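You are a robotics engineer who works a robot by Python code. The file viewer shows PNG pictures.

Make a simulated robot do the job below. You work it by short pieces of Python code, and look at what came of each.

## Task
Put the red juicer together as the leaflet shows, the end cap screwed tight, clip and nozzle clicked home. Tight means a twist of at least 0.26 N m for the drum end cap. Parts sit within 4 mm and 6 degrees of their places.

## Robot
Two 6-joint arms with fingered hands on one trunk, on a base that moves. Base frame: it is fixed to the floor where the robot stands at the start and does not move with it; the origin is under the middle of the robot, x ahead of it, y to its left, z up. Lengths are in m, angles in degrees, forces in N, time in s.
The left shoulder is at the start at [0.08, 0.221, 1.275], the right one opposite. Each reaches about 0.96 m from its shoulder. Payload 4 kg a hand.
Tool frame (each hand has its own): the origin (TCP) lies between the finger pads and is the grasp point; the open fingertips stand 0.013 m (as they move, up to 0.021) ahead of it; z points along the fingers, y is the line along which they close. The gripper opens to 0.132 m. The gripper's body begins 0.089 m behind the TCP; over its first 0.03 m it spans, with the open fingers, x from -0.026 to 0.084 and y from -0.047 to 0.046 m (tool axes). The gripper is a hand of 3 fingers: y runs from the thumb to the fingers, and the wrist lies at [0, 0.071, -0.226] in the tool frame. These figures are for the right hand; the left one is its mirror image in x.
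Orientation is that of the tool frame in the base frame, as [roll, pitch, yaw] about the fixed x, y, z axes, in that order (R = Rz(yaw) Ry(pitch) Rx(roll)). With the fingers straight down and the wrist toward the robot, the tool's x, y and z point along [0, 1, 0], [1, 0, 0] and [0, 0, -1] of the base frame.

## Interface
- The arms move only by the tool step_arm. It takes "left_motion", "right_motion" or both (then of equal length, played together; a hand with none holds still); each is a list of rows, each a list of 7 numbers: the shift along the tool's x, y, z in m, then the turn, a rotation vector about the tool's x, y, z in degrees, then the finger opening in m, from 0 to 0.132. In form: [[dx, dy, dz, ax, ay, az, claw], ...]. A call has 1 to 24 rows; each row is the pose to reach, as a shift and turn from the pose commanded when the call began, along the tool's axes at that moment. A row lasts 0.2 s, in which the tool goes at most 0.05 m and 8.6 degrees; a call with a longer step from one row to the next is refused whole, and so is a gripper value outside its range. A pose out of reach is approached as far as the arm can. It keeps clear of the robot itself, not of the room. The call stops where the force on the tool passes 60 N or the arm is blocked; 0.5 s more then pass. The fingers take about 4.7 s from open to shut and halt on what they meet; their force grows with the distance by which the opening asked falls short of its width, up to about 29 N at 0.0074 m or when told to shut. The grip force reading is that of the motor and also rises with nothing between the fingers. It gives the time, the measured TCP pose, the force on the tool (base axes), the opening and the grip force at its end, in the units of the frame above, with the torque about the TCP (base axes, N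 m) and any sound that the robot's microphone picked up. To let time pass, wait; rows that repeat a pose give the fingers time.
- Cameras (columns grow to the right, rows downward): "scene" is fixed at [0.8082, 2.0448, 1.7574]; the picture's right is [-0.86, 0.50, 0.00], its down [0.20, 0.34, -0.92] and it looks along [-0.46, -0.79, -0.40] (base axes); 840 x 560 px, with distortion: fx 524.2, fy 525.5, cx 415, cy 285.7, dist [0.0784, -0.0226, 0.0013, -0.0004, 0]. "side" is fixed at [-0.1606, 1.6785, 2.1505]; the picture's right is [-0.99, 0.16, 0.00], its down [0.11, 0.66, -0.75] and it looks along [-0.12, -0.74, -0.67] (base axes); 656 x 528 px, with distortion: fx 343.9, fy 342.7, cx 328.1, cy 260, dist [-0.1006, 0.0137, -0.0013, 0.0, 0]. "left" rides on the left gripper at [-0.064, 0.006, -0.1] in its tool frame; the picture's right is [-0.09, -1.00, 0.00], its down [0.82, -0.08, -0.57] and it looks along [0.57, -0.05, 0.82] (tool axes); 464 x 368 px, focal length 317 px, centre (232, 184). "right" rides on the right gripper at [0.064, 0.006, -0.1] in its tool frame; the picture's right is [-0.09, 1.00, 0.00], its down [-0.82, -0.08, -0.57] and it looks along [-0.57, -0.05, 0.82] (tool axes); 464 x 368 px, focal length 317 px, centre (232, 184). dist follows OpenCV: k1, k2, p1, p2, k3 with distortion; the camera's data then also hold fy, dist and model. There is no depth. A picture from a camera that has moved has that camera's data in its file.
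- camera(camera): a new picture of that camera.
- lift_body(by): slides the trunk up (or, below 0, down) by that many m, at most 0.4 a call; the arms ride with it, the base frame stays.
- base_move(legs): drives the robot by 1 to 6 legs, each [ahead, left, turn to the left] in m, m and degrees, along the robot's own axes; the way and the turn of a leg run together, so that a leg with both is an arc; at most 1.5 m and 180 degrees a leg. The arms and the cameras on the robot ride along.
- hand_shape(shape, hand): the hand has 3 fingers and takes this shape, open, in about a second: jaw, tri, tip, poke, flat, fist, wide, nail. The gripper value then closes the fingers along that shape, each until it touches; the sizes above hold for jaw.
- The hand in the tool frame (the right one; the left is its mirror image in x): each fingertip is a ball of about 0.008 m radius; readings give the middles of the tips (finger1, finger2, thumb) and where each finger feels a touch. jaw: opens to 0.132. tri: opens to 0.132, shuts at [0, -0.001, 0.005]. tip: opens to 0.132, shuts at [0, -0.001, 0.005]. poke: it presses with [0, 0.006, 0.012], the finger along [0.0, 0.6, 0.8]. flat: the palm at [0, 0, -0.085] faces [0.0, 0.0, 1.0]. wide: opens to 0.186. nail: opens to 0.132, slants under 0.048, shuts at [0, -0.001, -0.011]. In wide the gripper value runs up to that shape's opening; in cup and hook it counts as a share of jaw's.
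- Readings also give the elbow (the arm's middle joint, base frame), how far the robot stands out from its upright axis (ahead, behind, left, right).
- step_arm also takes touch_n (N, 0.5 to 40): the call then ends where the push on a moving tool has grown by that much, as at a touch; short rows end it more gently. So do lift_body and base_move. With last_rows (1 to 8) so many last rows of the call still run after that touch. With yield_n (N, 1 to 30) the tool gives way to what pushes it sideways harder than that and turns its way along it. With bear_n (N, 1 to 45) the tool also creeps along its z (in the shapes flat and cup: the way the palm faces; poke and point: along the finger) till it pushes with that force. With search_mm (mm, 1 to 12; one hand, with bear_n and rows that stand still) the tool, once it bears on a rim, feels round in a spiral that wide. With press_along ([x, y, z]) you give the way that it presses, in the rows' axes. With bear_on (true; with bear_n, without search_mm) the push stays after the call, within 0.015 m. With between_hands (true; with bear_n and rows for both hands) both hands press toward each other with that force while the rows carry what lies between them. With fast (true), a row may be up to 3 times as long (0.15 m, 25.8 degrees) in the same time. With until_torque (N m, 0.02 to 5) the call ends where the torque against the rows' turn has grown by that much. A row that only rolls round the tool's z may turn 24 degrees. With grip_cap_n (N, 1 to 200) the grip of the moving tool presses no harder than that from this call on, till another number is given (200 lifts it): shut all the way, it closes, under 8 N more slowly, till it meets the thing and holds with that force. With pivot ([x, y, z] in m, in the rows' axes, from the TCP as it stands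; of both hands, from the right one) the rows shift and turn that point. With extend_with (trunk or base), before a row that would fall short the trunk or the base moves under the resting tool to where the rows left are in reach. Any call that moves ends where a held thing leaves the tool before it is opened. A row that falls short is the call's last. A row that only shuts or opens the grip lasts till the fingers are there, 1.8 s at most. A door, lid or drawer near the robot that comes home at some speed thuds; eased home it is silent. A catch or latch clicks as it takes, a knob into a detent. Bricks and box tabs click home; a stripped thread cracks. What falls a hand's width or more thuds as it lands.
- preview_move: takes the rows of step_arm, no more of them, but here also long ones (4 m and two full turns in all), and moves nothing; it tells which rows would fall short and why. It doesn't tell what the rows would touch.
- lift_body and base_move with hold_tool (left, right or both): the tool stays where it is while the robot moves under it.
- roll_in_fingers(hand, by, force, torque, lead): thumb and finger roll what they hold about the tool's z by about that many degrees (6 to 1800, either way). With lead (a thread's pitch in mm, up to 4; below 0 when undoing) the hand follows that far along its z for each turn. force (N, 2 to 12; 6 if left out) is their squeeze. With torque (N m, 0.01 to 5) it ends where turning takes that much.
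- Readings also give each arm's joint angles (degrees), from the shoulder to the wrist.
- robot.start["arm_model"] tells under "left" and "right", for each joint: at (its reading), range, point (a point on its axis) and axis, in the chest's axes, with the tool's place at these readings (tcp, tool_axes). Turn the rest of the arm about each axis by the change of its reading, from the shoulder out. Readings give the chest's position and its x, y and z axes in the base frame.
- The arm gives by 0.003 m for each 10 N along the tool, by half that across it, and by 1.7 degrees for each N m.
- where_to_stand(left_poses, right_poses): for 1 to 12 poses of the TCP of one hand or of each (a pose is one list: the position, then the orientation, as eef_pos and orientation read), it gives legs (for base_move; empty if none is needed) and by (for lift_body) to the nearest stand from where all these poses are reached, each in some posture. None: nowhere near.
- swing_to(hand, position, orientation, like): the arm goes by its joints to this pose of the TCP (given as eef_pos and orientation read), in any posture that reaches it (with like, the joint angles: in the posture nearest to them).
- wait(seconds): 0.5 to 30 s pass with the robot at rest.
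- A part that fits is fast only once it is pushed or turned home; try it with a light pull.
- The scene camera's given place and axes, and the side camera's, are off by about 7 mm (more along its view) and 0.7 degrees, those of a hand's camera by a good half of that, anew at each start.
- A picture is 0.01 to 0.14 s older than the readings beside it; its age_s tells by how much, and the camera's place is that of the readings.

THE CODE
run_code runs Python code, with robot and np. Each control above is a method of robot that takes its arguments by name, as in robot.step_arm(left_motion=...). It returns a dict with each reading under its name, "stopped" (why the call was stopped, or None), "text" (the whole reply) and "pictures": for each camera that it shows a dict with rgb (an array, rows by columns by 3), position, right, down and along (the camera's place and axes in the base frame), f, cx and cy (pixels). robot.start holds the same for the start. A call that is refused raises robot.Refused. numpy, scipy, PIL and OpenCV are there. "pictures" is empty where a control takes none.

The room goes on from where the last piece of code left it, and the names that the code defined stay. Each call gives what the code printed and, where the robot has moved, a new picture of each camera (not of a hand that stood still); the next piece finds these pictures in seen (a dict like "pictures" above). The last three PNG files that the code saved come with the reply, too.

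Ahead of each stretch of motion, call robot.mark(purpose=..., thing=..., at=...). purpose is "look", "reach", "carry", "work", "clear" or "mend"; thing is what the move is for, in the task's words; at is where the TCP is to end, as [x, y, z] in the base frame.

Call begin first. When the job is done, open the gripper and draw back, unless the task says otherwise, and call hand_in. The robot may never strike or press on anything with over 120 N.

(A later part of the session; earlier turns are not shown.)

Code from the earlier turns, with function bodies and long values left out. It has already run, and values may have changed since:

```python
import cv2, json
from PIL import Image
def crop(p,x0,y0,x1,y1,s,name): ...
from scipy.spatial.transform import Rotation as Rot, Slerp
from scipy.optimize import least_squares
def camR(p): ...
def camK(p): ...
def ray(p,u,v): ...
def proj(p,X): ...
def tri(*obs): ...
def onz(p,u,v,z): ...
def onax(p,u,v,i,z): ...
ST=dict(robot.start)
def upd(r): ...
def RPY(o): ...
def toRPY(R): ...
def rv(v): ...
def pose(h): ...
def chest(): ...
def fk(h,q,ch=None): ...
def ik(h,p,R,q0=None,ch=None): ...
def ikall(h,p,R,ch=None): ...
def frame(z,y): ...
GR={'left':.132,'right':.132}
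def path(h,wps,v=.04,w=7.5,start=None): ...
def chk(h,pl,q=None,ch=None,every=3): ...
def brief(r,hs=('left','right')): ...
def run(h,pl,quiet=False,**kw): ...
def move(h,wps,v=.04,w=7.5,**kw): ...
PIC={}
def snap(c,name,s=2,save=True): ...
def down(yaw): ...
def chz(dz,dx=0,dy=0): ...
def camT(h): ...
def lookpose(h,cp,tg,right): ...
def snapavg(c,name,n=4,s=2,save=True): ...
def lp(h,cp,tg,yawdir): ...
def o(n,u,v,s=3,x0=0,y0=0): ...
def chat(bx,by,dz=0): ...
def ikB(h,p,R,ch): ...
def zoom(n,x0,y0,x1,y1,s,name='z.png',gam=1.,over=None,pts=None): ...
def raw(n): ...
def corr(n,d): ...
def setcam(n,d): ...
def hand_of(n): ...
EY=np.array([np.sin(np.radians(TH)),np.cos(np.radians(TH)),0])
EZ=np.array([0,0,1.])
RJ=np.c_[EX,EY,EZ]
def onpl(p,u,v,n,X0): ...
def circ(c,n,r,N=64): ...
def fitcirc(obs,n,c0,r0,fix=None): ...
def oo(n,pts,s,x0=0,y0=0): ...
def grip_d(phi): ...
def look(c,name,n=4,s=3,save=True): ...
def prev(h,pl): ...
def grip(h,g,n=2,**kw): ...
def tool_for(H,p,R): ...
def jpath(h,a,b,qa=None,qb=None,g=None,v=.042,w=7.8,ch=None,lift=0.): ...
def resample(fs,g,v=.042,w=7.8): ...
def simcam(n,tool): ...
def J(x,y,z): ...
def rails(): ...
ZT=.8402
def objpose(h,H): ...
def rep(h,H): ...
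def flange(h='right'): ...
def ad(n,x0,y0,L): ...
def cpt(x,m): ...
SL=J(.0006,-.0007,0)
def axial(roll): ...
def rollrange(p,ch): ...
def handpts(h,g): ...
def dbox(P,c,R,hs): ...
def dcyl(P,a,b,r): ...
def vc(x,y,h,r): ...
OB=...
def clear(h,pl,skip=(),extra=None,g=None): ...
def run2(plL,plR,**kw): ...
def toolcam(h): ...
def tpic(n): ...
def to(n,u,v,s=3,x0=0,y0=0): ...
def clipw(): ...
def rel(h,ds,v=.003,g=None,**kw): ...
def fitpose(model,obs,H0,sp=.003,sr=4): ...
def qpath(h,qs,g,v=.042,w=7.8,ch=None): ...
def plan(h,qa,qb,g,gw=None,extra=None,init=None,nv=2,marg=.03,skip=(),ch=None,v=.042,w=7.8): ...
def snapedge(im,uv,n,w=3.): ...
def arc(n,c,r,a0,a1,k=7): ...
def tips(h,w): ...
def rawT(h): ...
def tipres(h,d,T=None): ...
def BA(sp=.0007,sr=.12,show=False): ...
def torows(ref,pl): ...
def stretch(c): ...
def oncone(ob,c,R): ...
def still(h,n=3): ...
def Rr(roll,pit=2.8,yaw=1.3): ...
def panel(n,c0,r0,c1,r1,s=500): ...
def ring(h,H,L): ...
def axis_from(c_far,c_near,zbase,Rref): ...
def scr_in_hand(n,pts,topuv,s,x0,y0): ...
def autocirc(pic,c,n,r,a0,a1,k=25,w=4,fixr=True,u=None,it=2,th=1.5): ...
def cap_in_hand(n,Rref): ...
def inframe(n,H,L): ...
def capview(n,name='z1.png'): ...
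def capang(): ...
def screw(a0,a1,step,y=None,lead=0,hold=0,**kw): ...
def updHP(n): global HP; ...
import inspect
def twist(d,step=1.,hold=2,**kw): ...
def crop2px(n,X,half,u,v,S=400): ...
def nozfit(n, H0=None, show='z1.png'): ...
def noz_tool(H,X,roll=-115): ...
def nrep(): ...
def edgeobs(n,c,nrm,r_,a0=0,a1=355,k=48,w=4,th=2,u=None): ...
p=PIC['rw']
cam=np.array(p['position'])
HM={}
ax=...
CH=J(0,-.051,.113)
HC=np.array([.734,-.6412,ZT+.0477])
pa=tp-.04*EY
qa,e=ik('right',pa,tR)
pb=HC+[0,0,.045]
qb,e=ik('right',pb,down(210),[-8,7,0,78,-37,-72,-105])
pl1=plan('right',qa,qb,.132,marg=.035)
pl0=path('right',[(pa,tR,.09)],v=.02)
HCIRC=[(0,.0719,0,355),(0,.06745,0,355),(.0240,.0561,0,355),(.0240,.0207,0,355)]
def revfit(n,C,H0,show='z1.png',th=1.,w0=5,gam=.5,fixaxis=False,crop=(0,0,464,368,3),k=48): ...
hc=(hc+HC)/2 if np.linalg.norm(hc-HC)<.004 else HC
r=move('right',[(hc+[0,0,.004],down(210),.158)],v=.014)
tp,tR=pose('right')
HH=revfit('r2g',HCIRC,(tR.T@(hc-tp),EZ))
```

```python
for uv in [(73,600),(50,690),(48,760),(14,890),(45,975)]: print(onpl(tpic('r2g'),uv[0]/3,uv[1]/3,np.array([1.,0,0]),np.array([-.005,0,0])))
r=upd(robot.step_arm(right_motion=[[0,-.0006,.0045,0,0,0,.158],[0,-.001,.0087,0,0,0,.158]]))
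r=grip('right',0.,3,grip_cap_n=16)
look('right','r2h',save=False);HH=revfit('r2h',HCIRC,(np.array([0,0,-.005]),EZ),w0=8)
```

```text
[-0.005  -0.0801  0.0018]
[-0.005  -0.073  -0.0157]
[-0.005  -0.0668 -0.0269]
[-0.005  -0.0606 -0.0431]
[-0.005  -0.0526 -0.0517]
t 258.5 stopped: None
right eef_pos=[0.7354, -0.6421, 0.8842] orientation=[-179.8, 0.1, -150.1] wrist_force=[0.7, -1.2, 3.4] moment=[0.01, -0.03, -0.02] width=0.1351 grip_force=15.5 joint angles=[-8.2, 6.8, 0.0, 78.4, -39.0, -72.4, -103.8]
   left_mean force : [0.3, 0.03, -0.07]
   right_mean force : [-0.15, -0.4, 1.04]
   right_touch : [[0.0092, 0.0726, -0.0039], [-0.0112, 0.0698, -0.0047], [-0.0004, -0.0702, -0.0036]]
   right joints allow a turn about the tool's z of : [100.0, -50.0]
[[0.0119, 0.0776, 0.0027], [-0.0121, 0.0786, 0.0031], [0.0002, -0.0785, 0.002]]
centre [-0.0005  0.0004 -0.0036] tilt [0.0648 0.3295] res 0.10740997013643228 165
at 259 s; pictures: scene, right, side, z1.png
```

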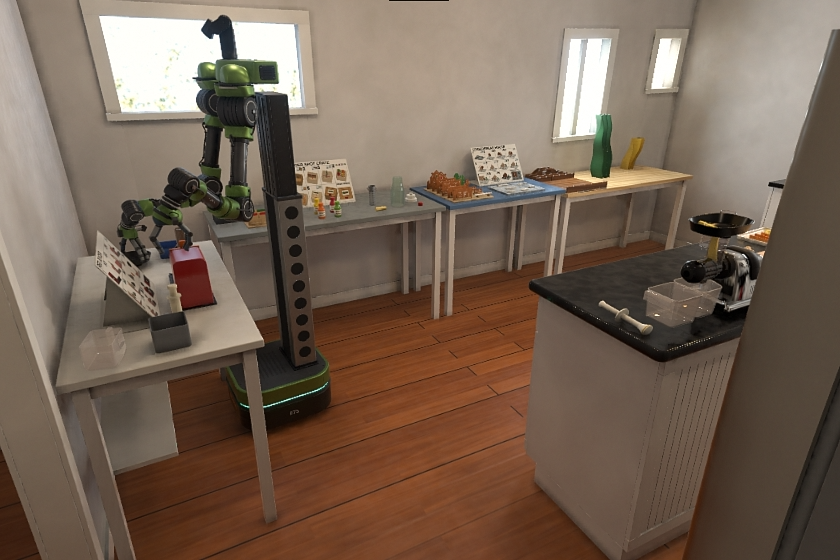

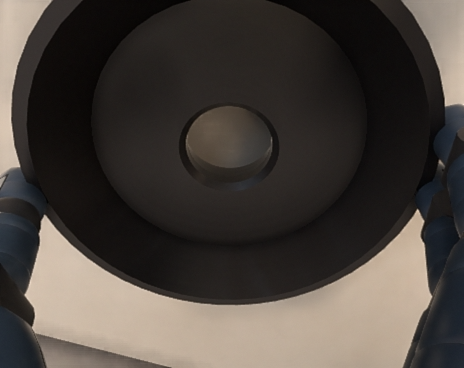

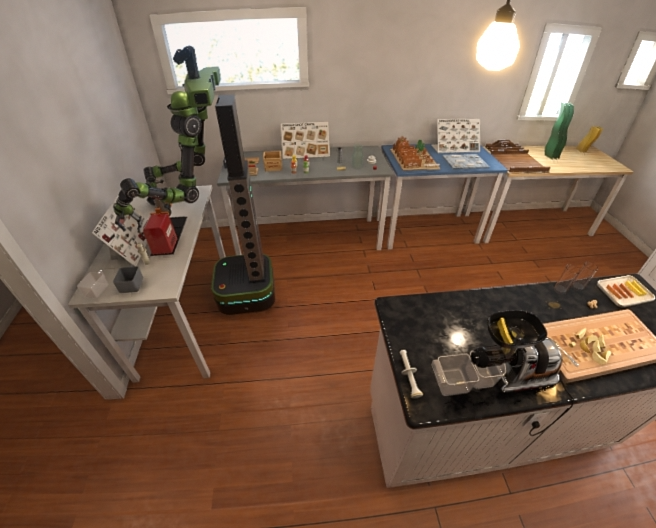

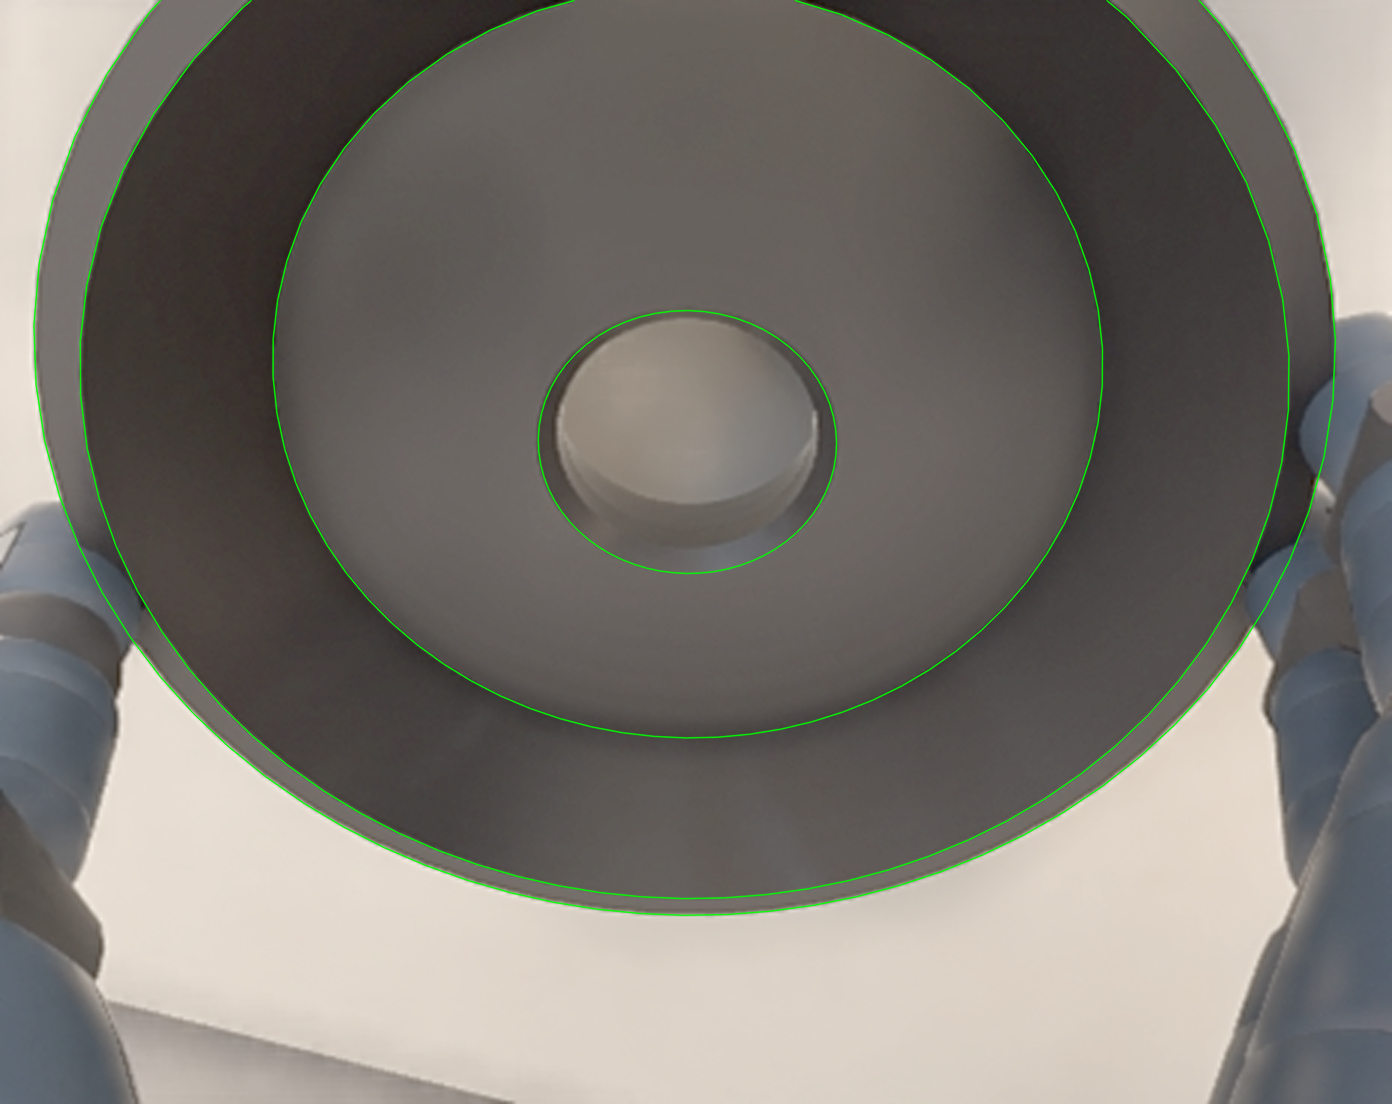

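```python
robot.mark(purpose='carry',thing='hopper',at=(CH+[0,0,.026]).tolist())
r=rel('right',[[0,0,.02]],v=.007)
look('right','r2i',save=False);HH=revfit('r2i',HCIRC,HH,None)
tl=[]
for n,p in PIC.items():
    if list(PIC).index(n)<list(PIC).index('rW'): continue
    uv=proj(p,[CH])[0];d=(CH-np.array(p['position']))@np.array(p['along'])
    if d>0 and 10<uv[0]<454 and 10<uv[1]<358:
        print(n,uv,d,np.array(p['position']))
        k=int(317*.04/d);x0,y0=int(uv[0])-k,int(uv[1])-k
        big=zoom(n,0,0,464,368,3,None,.8,over=[circ(CH,EZ,.021)]);big=cv2.copyMakeBorder(big,3*k,3*k,3*k,3*k,cv2.BORDER_CONSTANT)
        im=cv2.resize(big[3*(y0+k):3*(y0+3*k),3*(x0+k):3*(x0+3*k)],(330,330),interpolation=cv2.INTER_AREA);cv2.putText(im,n,(5,25),0,1,(0,255,0),2);tl.append(im)
while len(tl)%5: tl.append(np.zeros_like(tl[0]))
Image.fromarray(np.vstack([np.hstack(tl[i:i+5]) for i in range(0,len(tl),5)])).save('z1.png')
```

```text
t 259.5 stopped: None
right eef_pos=[0.733, -0.6415, 0.9045] orientation=[-179.9, 0.1, -150.1] wrist_force=[-0.4, -1.0, -0.5] moment=[0.01, 0.03, 0.04] width=0.135 grip_force=15.8 joint angles=[-8.2, 6.1, 0.0, 82.6, -38.2, -75.1, -106.1]
   right_touch : [[0.0102, 0.0715, -0.0037], [-0.0113, 0.0709, -0.0038], [-0.0005, -0.0701, -0.003]]
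   right joints allow a turn about the tool's z of : [80.0, -50.0]
centre [-0.0006  0.0005 -0.0034] tilt [1.2873 0.394 ] res 0.11513144479718615 166
rW [236.7288  23.3408] 0.1334128232539198 [ 0.559  -0.236   1.2563]
ra [345.0981 102.7557] 0.2873954615351321 [ 0.4879 -0.4859  0.9759]
rb [369.8896 126.5096] 0.23779845133845823 [ 0.495  -0.4247  0.971 ]
rc [384.9626 144.6349] 0.22059362690922224 [ 0.4944 -0.4014  0.9678]
rd [384.3809 145.7931] 0.21759574204294257 [ 0.4951 -0.3983  0.9696]
re [357.4165 120.4548] 0.258479850161095 [ 0.489  -0.4464  0.97  ]
rh [308.9218 140.3475] 0.3210385001781679 [ 0.4991 -0.4976  0.9497]
ri [326.5035 168.4887] 0.26795232052037354 [ 0.5081 -0.4299  0.9423]
rj [325.9598 176.6262] 0.2582977163122403 [ 0.5058 -0.4166  0.9435]
rk [416.3362  27.7129] 0.1871341584454947 [ 0.4864 -0.4098  1.0087]
rm [252.3146 207.8673] 0.27149512481403637 [ 0.5425 -0.41    0.9221]
rn [252.0751 207.3443] 0.27047727797278465 [ 0.5437 -0.4096  0.9231]
ro [380.9157 140.6213] 0.2278826299766881 [ 0.492  -0.4131  0.9725]
rq [255.2896 220.3684] 0.2658671608668554 [ 0.5407 -0.4114  0.9304]
rr [382.4834 142.8119] 0.22292342843744256 [ 0.4917 -0.4084  0.9755]
r2a [347.3    111.8251] 0.2806297786535402 [ 0.4913 -0.4732  0.9686]
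r2b [357.0848 125.1409] 0.2625700884686943 [ 0.4968 -0.4533  0.9701]
r2c [360.9271 131.103 ] 0.25507094567308186 [ 0.4962 -0.4437  0.97  ]
r2d [363.822 131.203] 0.2487947068624936 [ 0.4985 -0.4378  0.9711]
r2e [363.6836 131.3173] 0.25223987707012174 [ 0.4977 -0.4412  0.9697]
at 260 s; pictures: scene, right, side, z1.png
```

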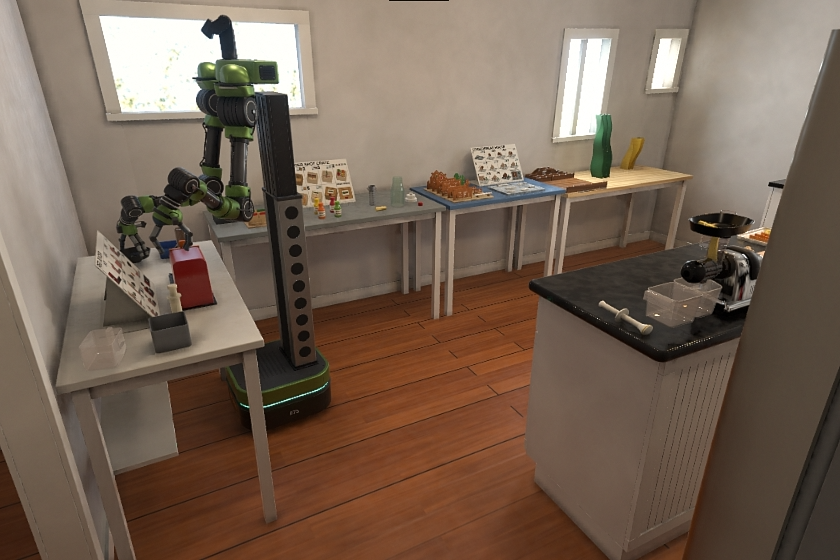

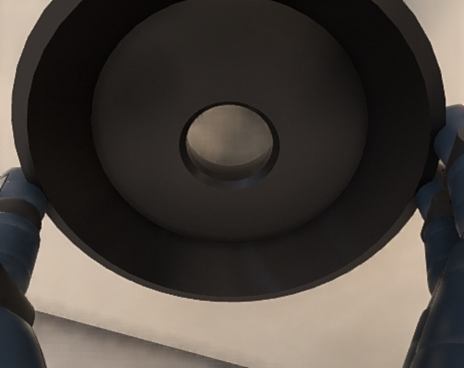

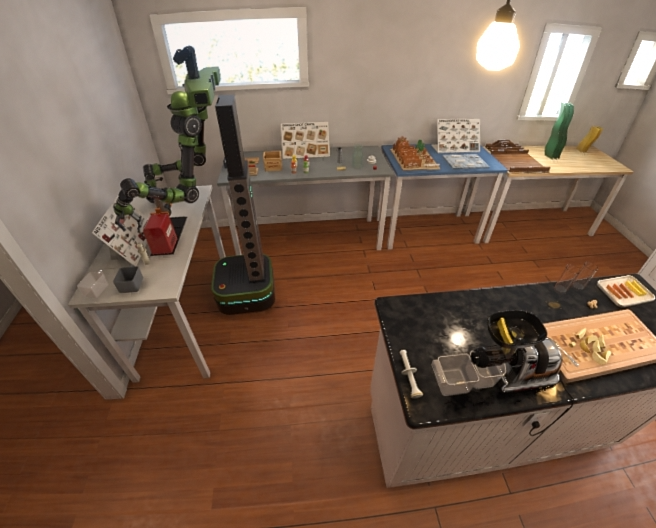

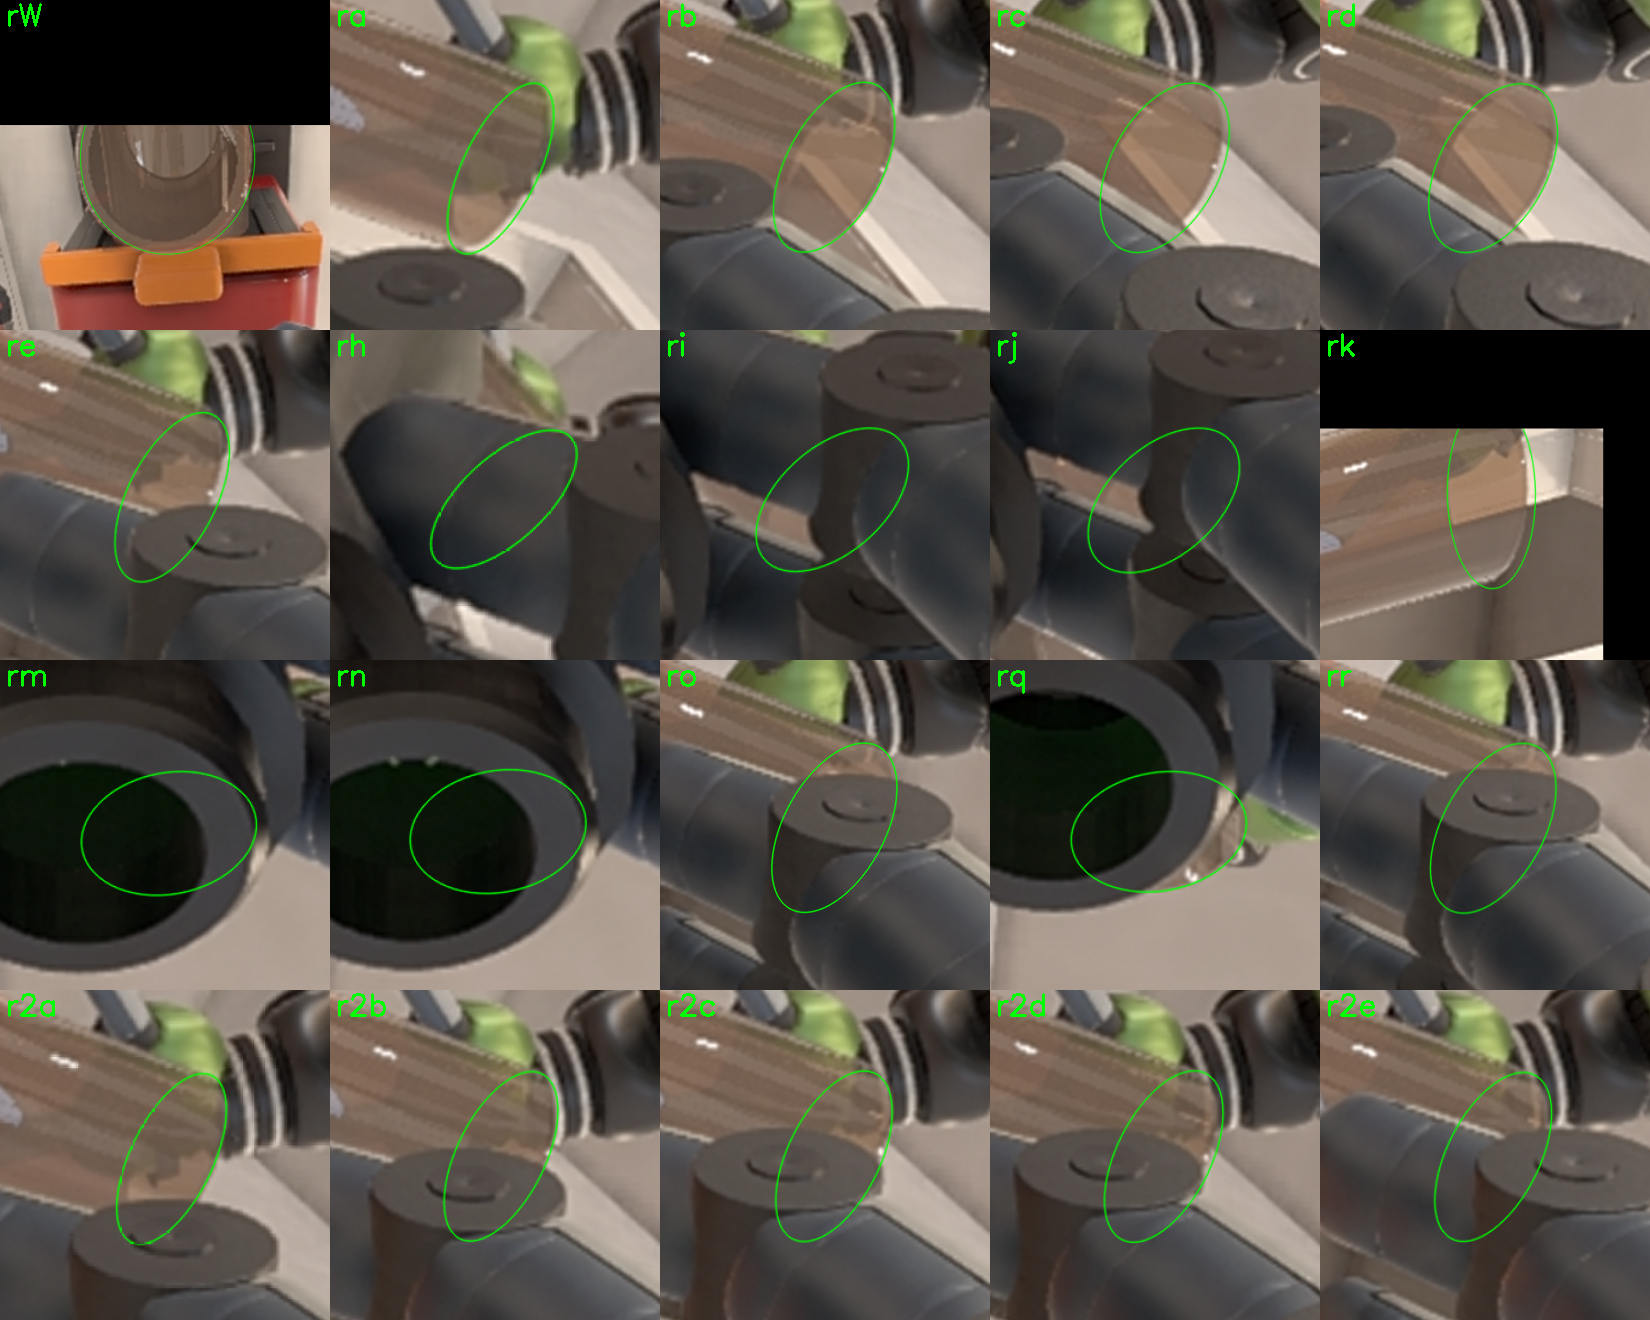

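```python
from scipy.interpolate import CubicSpline, PchipInterpolator
from scipy.spatial.transform import Slerp
def curve(h,pts,Rs,g,v=.04,w=7.5,start=None):
    p0,R0=start or pose(h);P=np.array([p0]+[np.array(x,float) for x in pts]);s=np.r_[0,np.cumsum(np.linalg.norm(np.diff(P,axis=0),axis=1))];s/=s[-1]
    cs=PchipInterpolator(s,P);ks=[0]+[i+1 for i,R in enumerate(Rs) if R is not None]
    sl=Slerp(s[ks],Rot.from_matrix([R0]+[R for R in Rs if R is not None]))
    return resample([(cs(t),sl(min(t,s[ks[-1]])).as_matrix()) for t in np.linspace(0,1,400)],g,v,w)
CH=J(0,-.051,.112)
def hop_tool(H,X,yaw=280):  # X: where the collar's lower end is to be
    R=down(yaw)@Rot.align_vectors([EZ],[H[1]])[0].as_matrix();return np.array(X)-R@(H[0]+.0477*H[1]),R
pb,Rb=hop_tool(HH,CH+[0,0,.012]);OB.pop('hopper',None)
pl=curve('right',[[.715,-.59,1.02],[.64,-.40,1.165],pb+[.01,-.03,.014],pb],[None,None,Rb,Rb],0.,v=.036)
ex=np.array([[.06*np.cos(a),.06*np.sin(a),.008,.018] for a in np.radians(np.arange(0,360,30))]+[[.02*np.cos(a),.02*np.sin(a),.036,.009] for a in np.radians(np.arange(0,360,45))])
clear('right',pl,extra=ex,g=.144);chk('right',pl);prev('right',pl)
```

```text
right 17 rows; clearance {'table': (0.053, 0), 'chute': (0.009, 16), 'blue': (0.037, 0), 'clip': (0.052, 16)}
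0 [ 0.73  -0.631  0.938] [ -10.    5.    0.   89.  -37.  -78. -112.] err0.0 dq7 elb [ 0.35 -0.63  1.18] wr [ 0.69 -0.57  1.16]
3 [ 0.713 -0.584  1.028] [ -15.    3.    0.  107.  -33.  -86. -127.] err0.0 dq5 elb [ 0.34 -0.63  1.17] wr [ 0.66 -0.54  1.25]
6 [ 0.686 -0.516  1.102] [ -25.    5.    0.  118.  -31.  -95. -136.] err0.0 dq3 elb [ 0.34 -0.61  1.17] wr [ 0.62 -0.48  1.33]
9 [ 0.653 -0.434  1.155] [ -37.    9.    0.  123.  -31. -102. -141.] err0.0 dq4 elb [ 0.36 -0.58  1.18] wr [ 0.58 -0.42  1.38]
12 [ 0.615 -0.34   1.173] [ -49.   14.    0.  120.  -31. -103. -143.] err0.0 dq4 elb [ 0.36 -0.55  1.19] wr [ 0.54 -0.34  1.4 ]
15 [ 0.577 -0.242  1.178] [ -59.   20.    0.  112.  -29. -100. -144.] err0.0 dq3 elb [ 0.36 -0.5   1.21] wr [ 0.51 -0.26  1.4 ]
16 [ 0.567 -0.213  1.164] [ -62.   21.    0.  107.  -30.  -98. -140.] err0.0 dq5 elb [ 0.36 -0.49  1.21] wr [ 0.5  -0.23  1.39]
every row is in reach
right fingertips at the last pose, as now bent (base frame): [[0.493, -0.24, 1.163], [0.488, -0.216, 1.163], [0.644, -0.201, 1.164]]
at 260 s; pictures: scene, side
```

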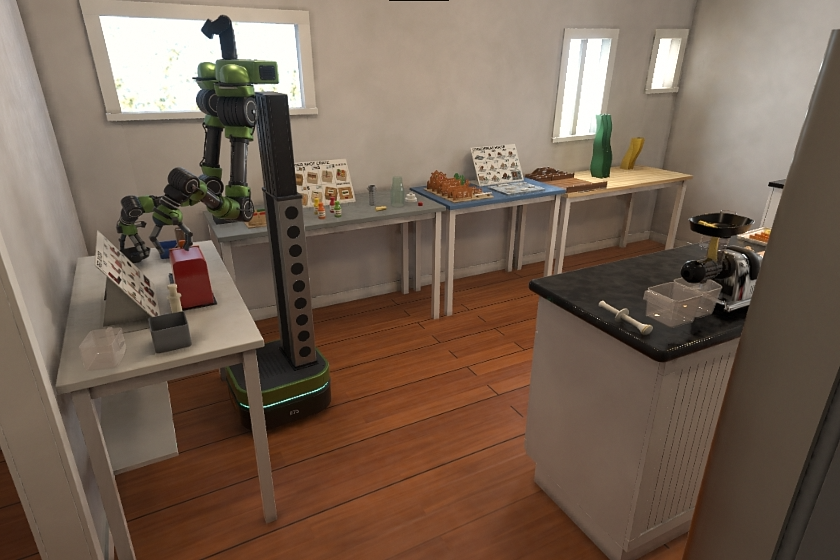

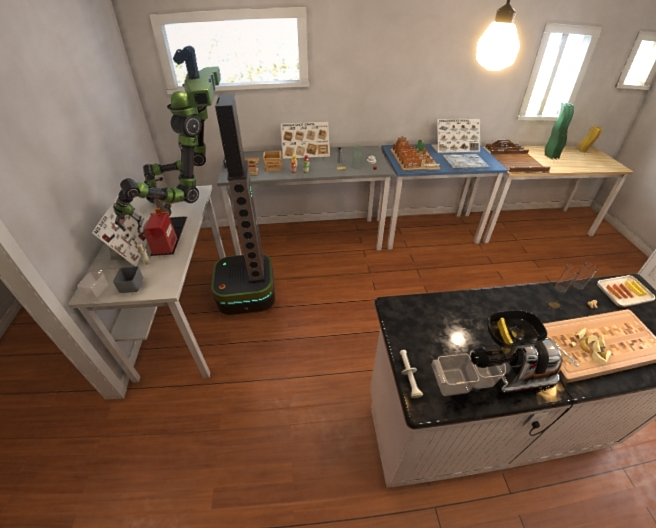

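```python
pl=pl[:-1]+path('right',[((pl[-2][0]+pb)/2+[0,0,.004],Rb,0.),(pb,Rb,0.)],v=.03,start=pl[-2][:2])
r=run('right',pl)
look('right','r2j');HH=revfit('r2j',HCIRC,HH,None)
def hrep():
    tp,tR=pose('right');print('collar end in J',RJ.T@(tp+tR@(HH[0]+.0477*HH[1])-SL),'axis',np.degrees(RJ.T@tR@HH[1])[:2],'F',RJ.T@ST['right_wrist_force'],'M',RJ.T@ST['right_moment'])
hrep()
a=zoom('r2j',165,80,295,200,6,None,.6);b=zoom('r2j',165,80,295,200,6,None,.6,over=[circ(CH,EZ,.021),circ(CH,EZ,.0175)]);Image.fromarray(np.hstack([a,b])).save('z1.png')
```

```text
t 263.7 stopped: None
right eef_pos=[0.5676, -0.2124, 1.1638] orientation=[-179.9, 1.2, -80.0] wrist_force=[0.1, 0.2, -0.9] moment=[0.01, 0.02, 0.04] width=0.1351 grip_force=16.1 joint angles=[-62.3, 21.1, 0.0, 107.3, -30.4, -98.9, -140.0]
   right_touch : [[0.0091, 0.0727, -0.0045], [-0.0113, 0.0709, -0.003], [-0.001, -0.0708, -0.0033]]
   right joints allow a turn about the tool's z of : [30.0, -30.0]
centre [-0.0007  0.0005 -0.0034] tilt [1.4313 0.3985] res 0.1388874516358371 166
collar end in J [ 0.0005 -0.0505  0.1237] axis [-0.2371 -0.2941] F [ 0.0882  0.2055 -0.9   ] M [0.0088 0.0205 0.04  ]
at 264 s; pictures: scene, right, side, r2j.png, z1.png
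```

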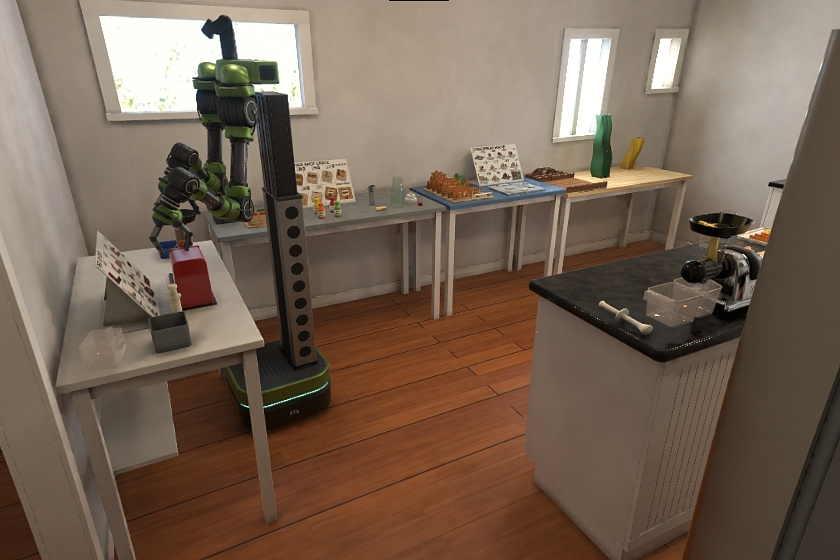

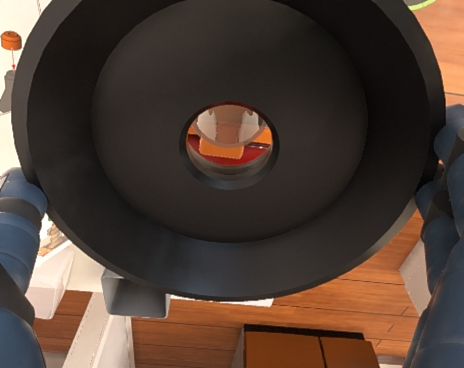

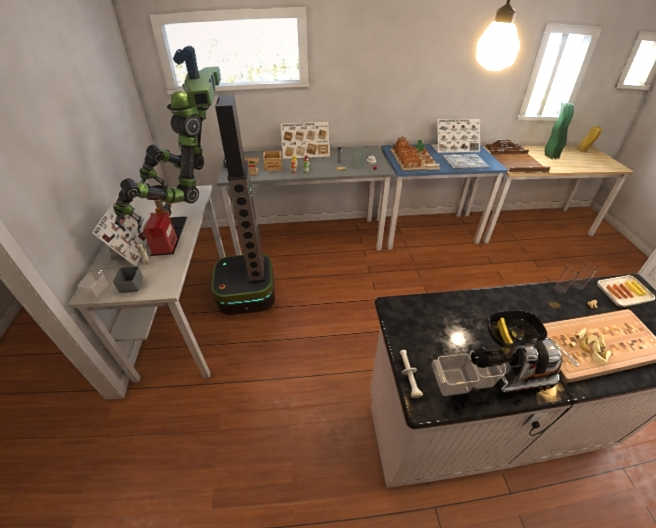

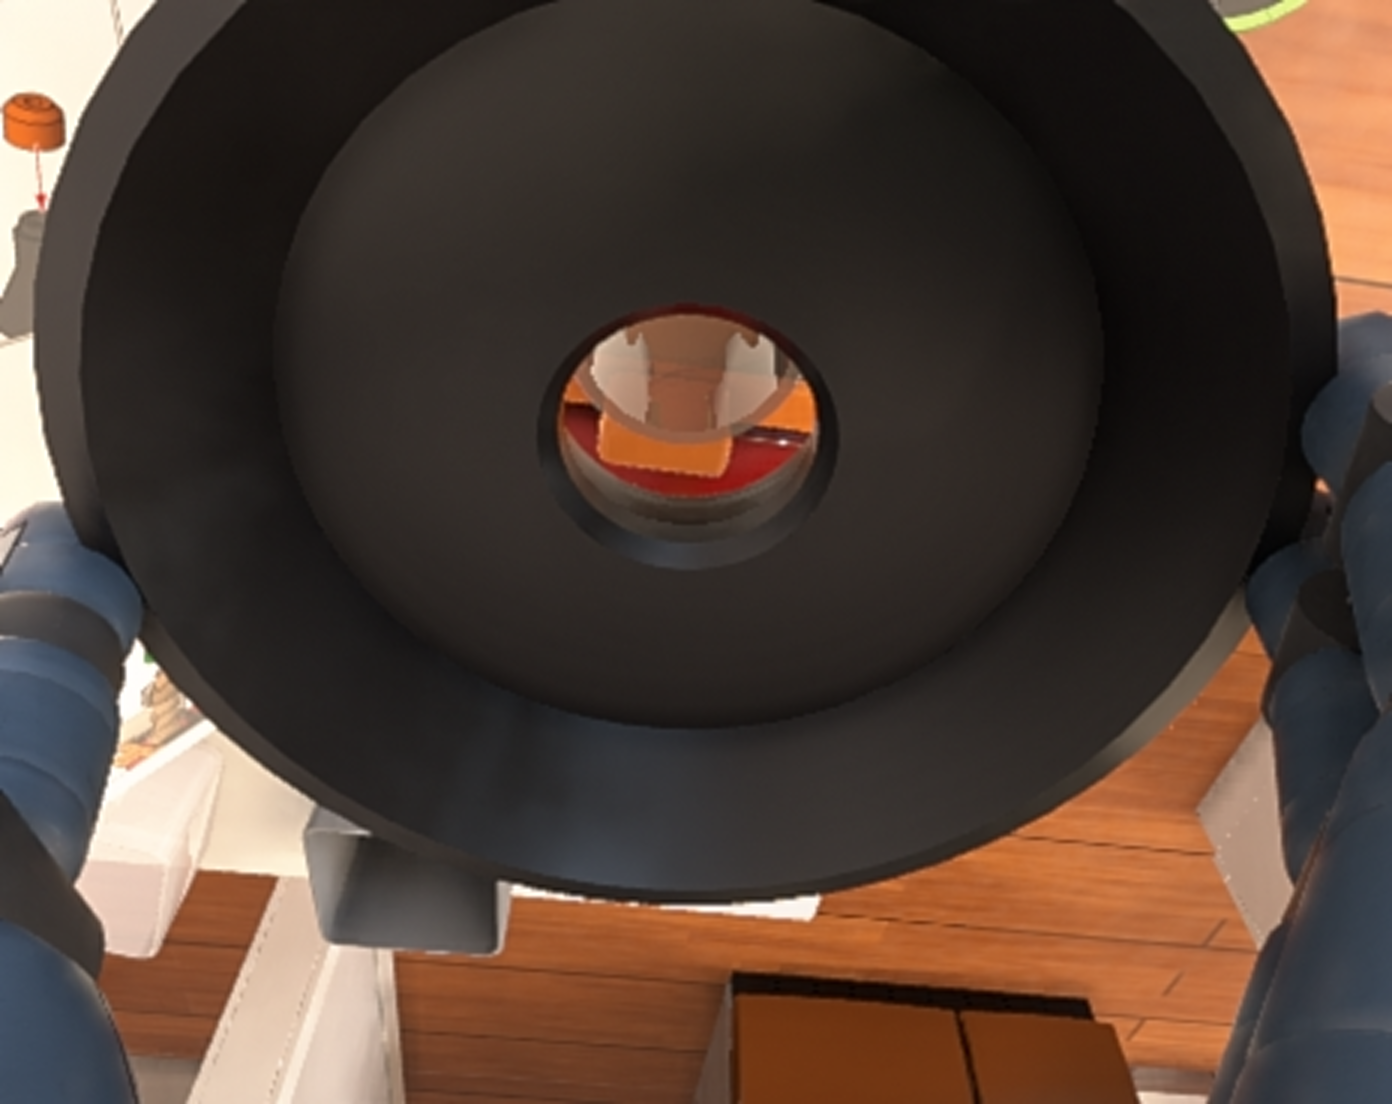

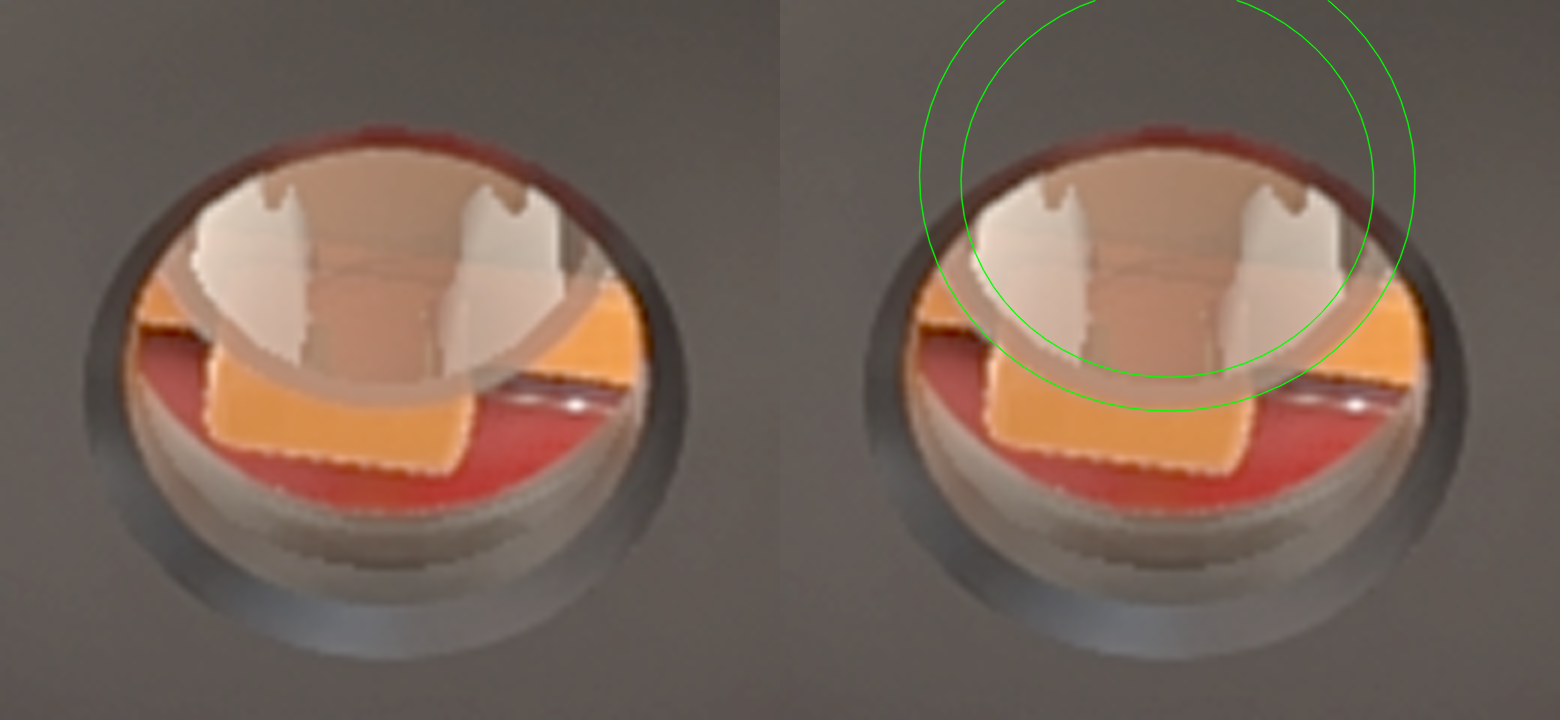

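```python
r=rel('right',[[-.0003,-.0006,-.006],[-.0003,-.0006,-.036]],v=.0025,touch_n=4)
look('right','r2k',save=False);HH=revfit('r2k',HCIRC,HH,None);hrep()
a=zoom('r2k',165,80,295,200,6,None,.6);b=zoom('r2k',165,80,295,200,6,None,.6,over=[circ(CH,EZ,.021),circ(CH,EZ,.018)]);Image.fromarray(np.hstack([a,b])).save('z1.png')
```

```text
t 267.1 stopped: stopped in row 15 (right hand): the force on the tool changed by as much as was asked; the commanded pose now lies on the row's line, as far along as the tool got
right eef_pos=[0.566, -0.2133, 1.1381] orientation=[-180.0, 1.2, -80.1] wrist_force=[0.5, -1.8, 1.3] moment=[-0.02, 0.0, 0.0] width=0.1437 grip_force=16.0 joint angles=[-62.4, 18.7, 0.0, 105.8, -30.3, -95.5, -137.9]
   right_touch : [[0.0099, 0.071, -0.0033], [-0.011, 0.0711, -0.0037], [-0.0011, -0.0694, -0.0031]]
   right joints allow a turn about the tool's z of : [40.0, -30.0]
   stopped in row 15 (right hand) : the force on the tool changed by as much as was asked; the commanded pose now lies on the row's line, as far along as the tool got
centre [-0.0008 -0.0002 -0.0036] tilt [0.8683 0.3247] res 0.13146517704498706 165
collar end in J [-0.0005 -0.0508  0.0982] axis [-0.392   0.2485] F [ 0.604  -1.7678  1.3   ] M [-0.02   -0.0012  0.    ]
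at 267 s; pictures: scene, right, side, z1.png
```

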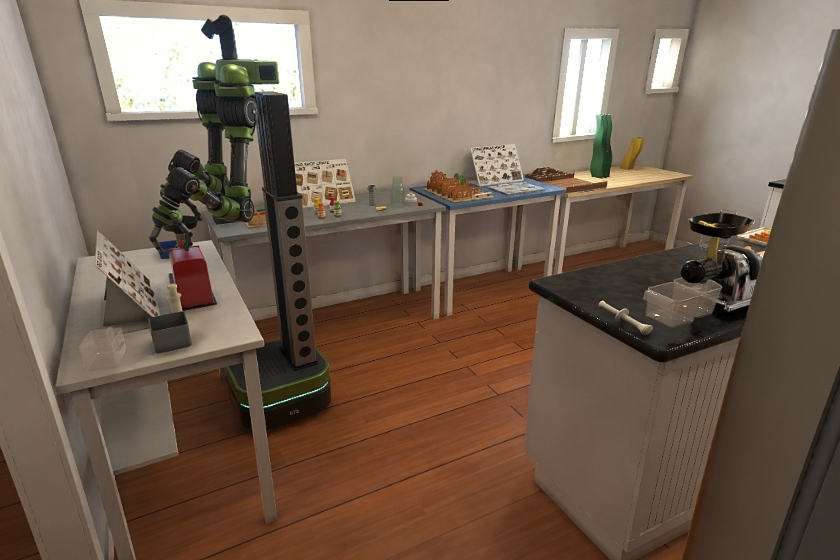

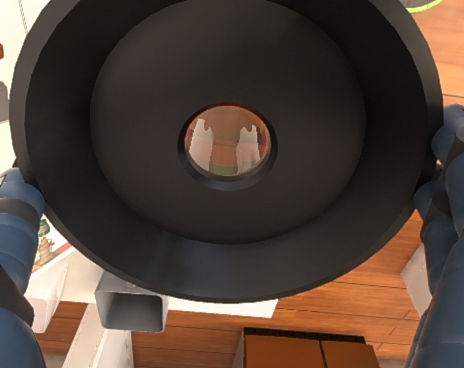

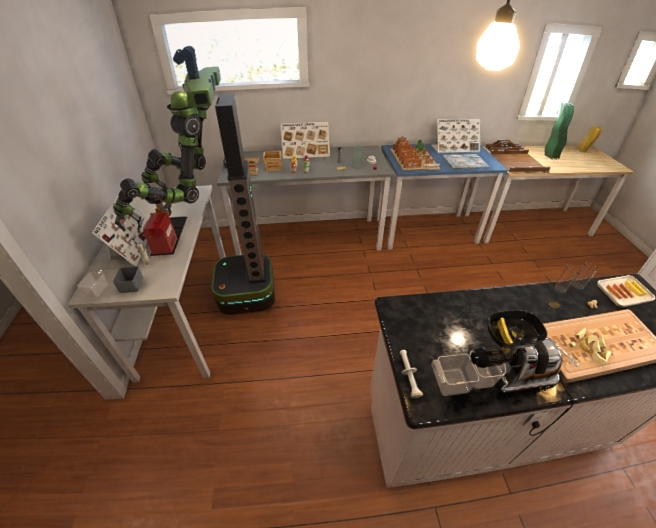

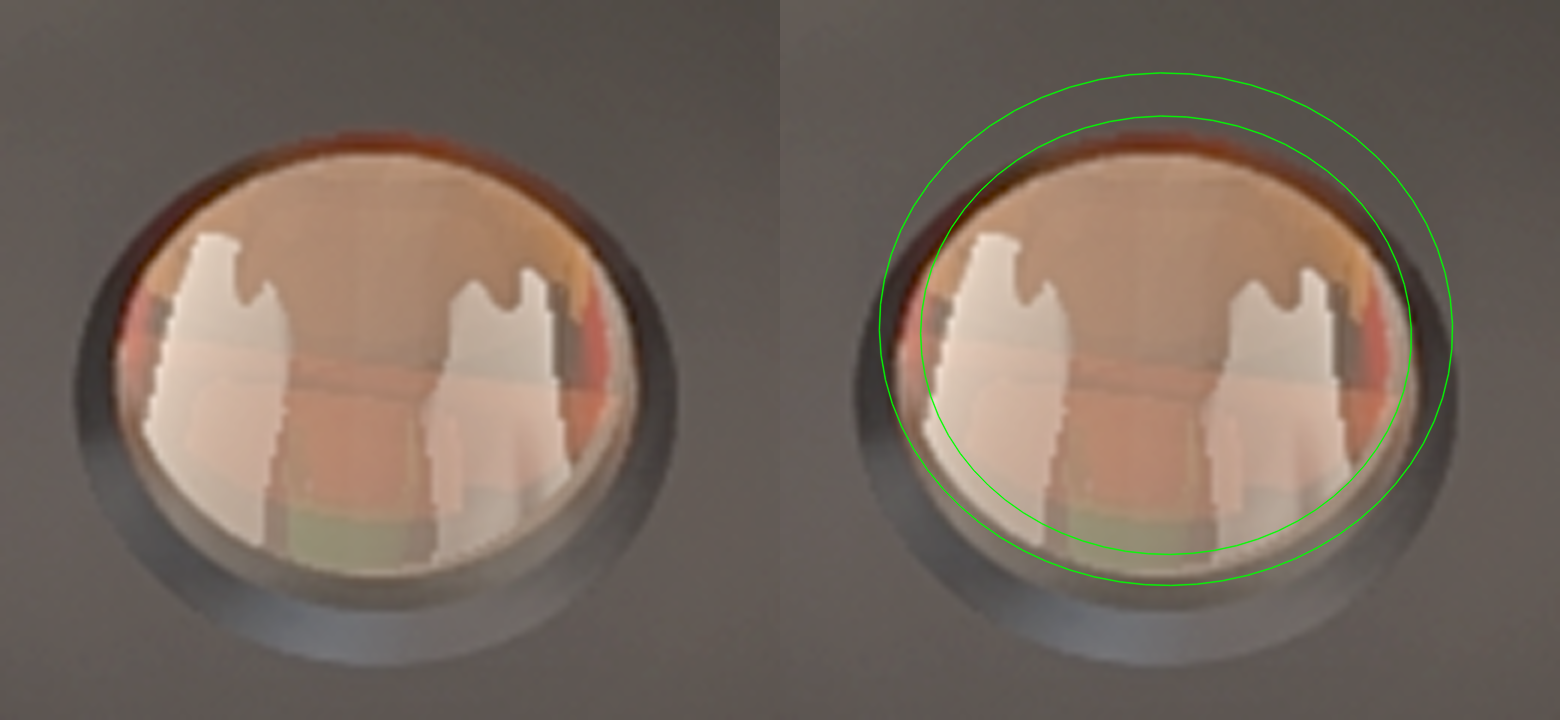

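```python
p=tpic('r2k');c0,a0=HH
def solve_ring(p,uvs,c0,a0,z0,r0,fixr=False):
    f=lambda x:[(np.linalg.norm(onpl(p,*uv,a0,c0+x[0]*a0)-c0-x[0]*a0)-(r0 if fixr else x[1]))*1000 for uv in uvs]
    s=least_squares(f,[z0,r0],x_scale=.001);return s.x,s.fun.round(2)
cv=lambda L:[(165+(u+.5)/6-.5,80+(v+.5)/6-.5) for u,v in L]
up=solve_ring(p,cv([(375,153),(200,215),(117,370),(160,505),(380,612),(590,515),(638,380),(560,222)]),c0,a0,.027,.0186);print('bore top',up)
lo=solve_ring(p,cv([(380,577),(250,545),(510,545)]),c0,a0,.032,up[0][1],True);print('bore bottom',lo,'socket',.0477-lo[0][0])
zoom('r2k',185,140,275,195,14,'z1.png',.8);
```

```text
bore top (array([0.0277, 0.0184]), array([ 0.04, -0.11,  0.01, -0.08,  0.04, -0.02,  0.12,  0.01]))
bore bottom (array([0.0324, 0.0184]), array([-0.01,  0.01, -0.01])) socket 0.015327698677114837
at 267 s; pictures: z1.png
```

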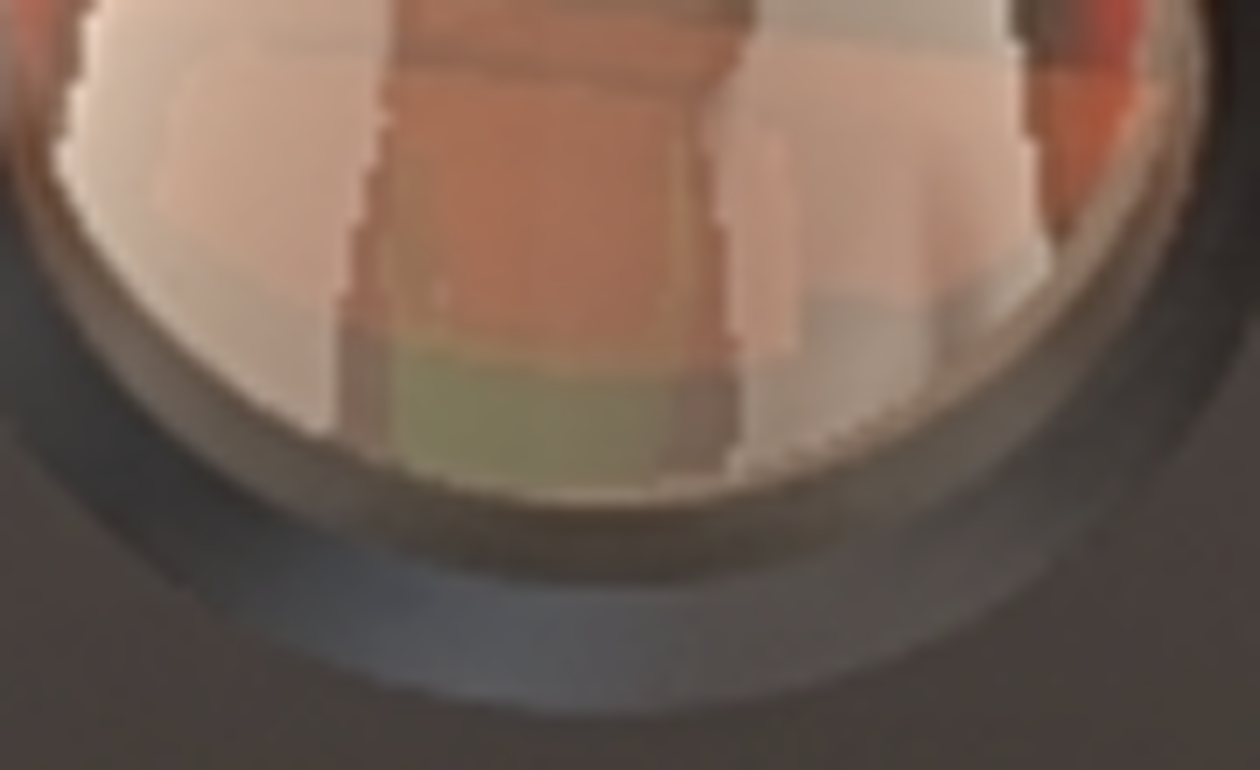

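```python
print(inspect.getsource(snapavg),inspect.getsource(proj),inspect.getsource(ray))
SC=snapavg('scene','sc1',6,1,False);SD=snapavg('side','sd1',6,1,False)
a=zoom(SC,70,270,220,380,6,None,.8);b=zoom(SD,65,225,175,315,7,None,.8)
b=cv2.resize(b,(int(b.shape[1]*a.shape[0]/b.shape[0]),a.shape[0]));Image.fromarray(np.hstack([a,b])).save('z1.png')
def gallery(X,half,name,cols=4,S=400,over=None,gam=.8,names=None):
    tl=[];X=np.array(X)
    for n,p in PIC.items():
        if n[0] not in 'rl' or (names and n not in names): continue
        uv=proj(p,[X])[0];d=(X-np.array(p['position']))@np.array(p['along'])
        if d>0.05 and 0<uv[0]<464 and 0<uv[1]<368:
            k=int(317*half/d);x0,y0=int(uv[0])-k,int(uv[1])-k
            big=zoom(n,0,0,464,368,3,None,gam,over=over);big=cv2.copyMakeBorder(big,3*k,3*k,3*k,3*k,cv2.BORDER_CONSTANT)
            im=cv2.resize(big[3*(y0+k):3*(y0+3*k),3*(x0+k):3*(x0+3*k)],(S,S),interpolation=cv2.INTER_AREA);cv2.putText(im,n,(5,25),0,.9,(0,255,0),2);tl.append(im)
    while len(tl)%cols: tl.append(np.zeros_like(tl[0]))
    Image.fromarray(np.vstack([np.hstack(tl[i:i+cols]) for i in range(0,len(tl),cols)])).save(name)
gallery([.8,.24,.88],.19,'z2.png',cols=8,S=220)
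```

```text
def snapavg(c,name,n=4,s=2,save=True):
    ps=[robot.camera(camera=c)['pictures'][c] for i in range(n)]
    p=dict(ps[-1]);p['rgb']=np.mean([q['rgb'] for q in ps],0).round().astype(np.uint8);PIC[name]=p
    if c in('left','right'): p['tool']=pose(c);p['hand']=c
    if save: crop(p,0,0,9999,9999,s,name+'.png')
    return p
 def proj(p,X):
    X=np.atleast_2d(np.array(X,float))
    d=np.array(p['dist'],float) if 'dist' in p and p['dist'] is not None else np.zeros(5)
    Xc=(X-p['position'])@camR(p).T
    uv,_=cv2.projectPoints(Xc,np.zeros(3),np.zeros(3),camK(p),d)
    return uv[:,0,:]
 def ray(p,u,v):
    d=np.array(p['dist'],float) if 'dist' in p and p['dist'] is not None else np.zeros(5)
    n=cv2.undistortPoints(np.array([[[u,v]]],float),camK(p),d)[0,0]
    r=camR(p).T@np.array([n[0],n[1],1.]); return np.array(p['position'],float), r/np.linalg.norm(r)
at 267 s; pictures: z1.png, z2.png
```

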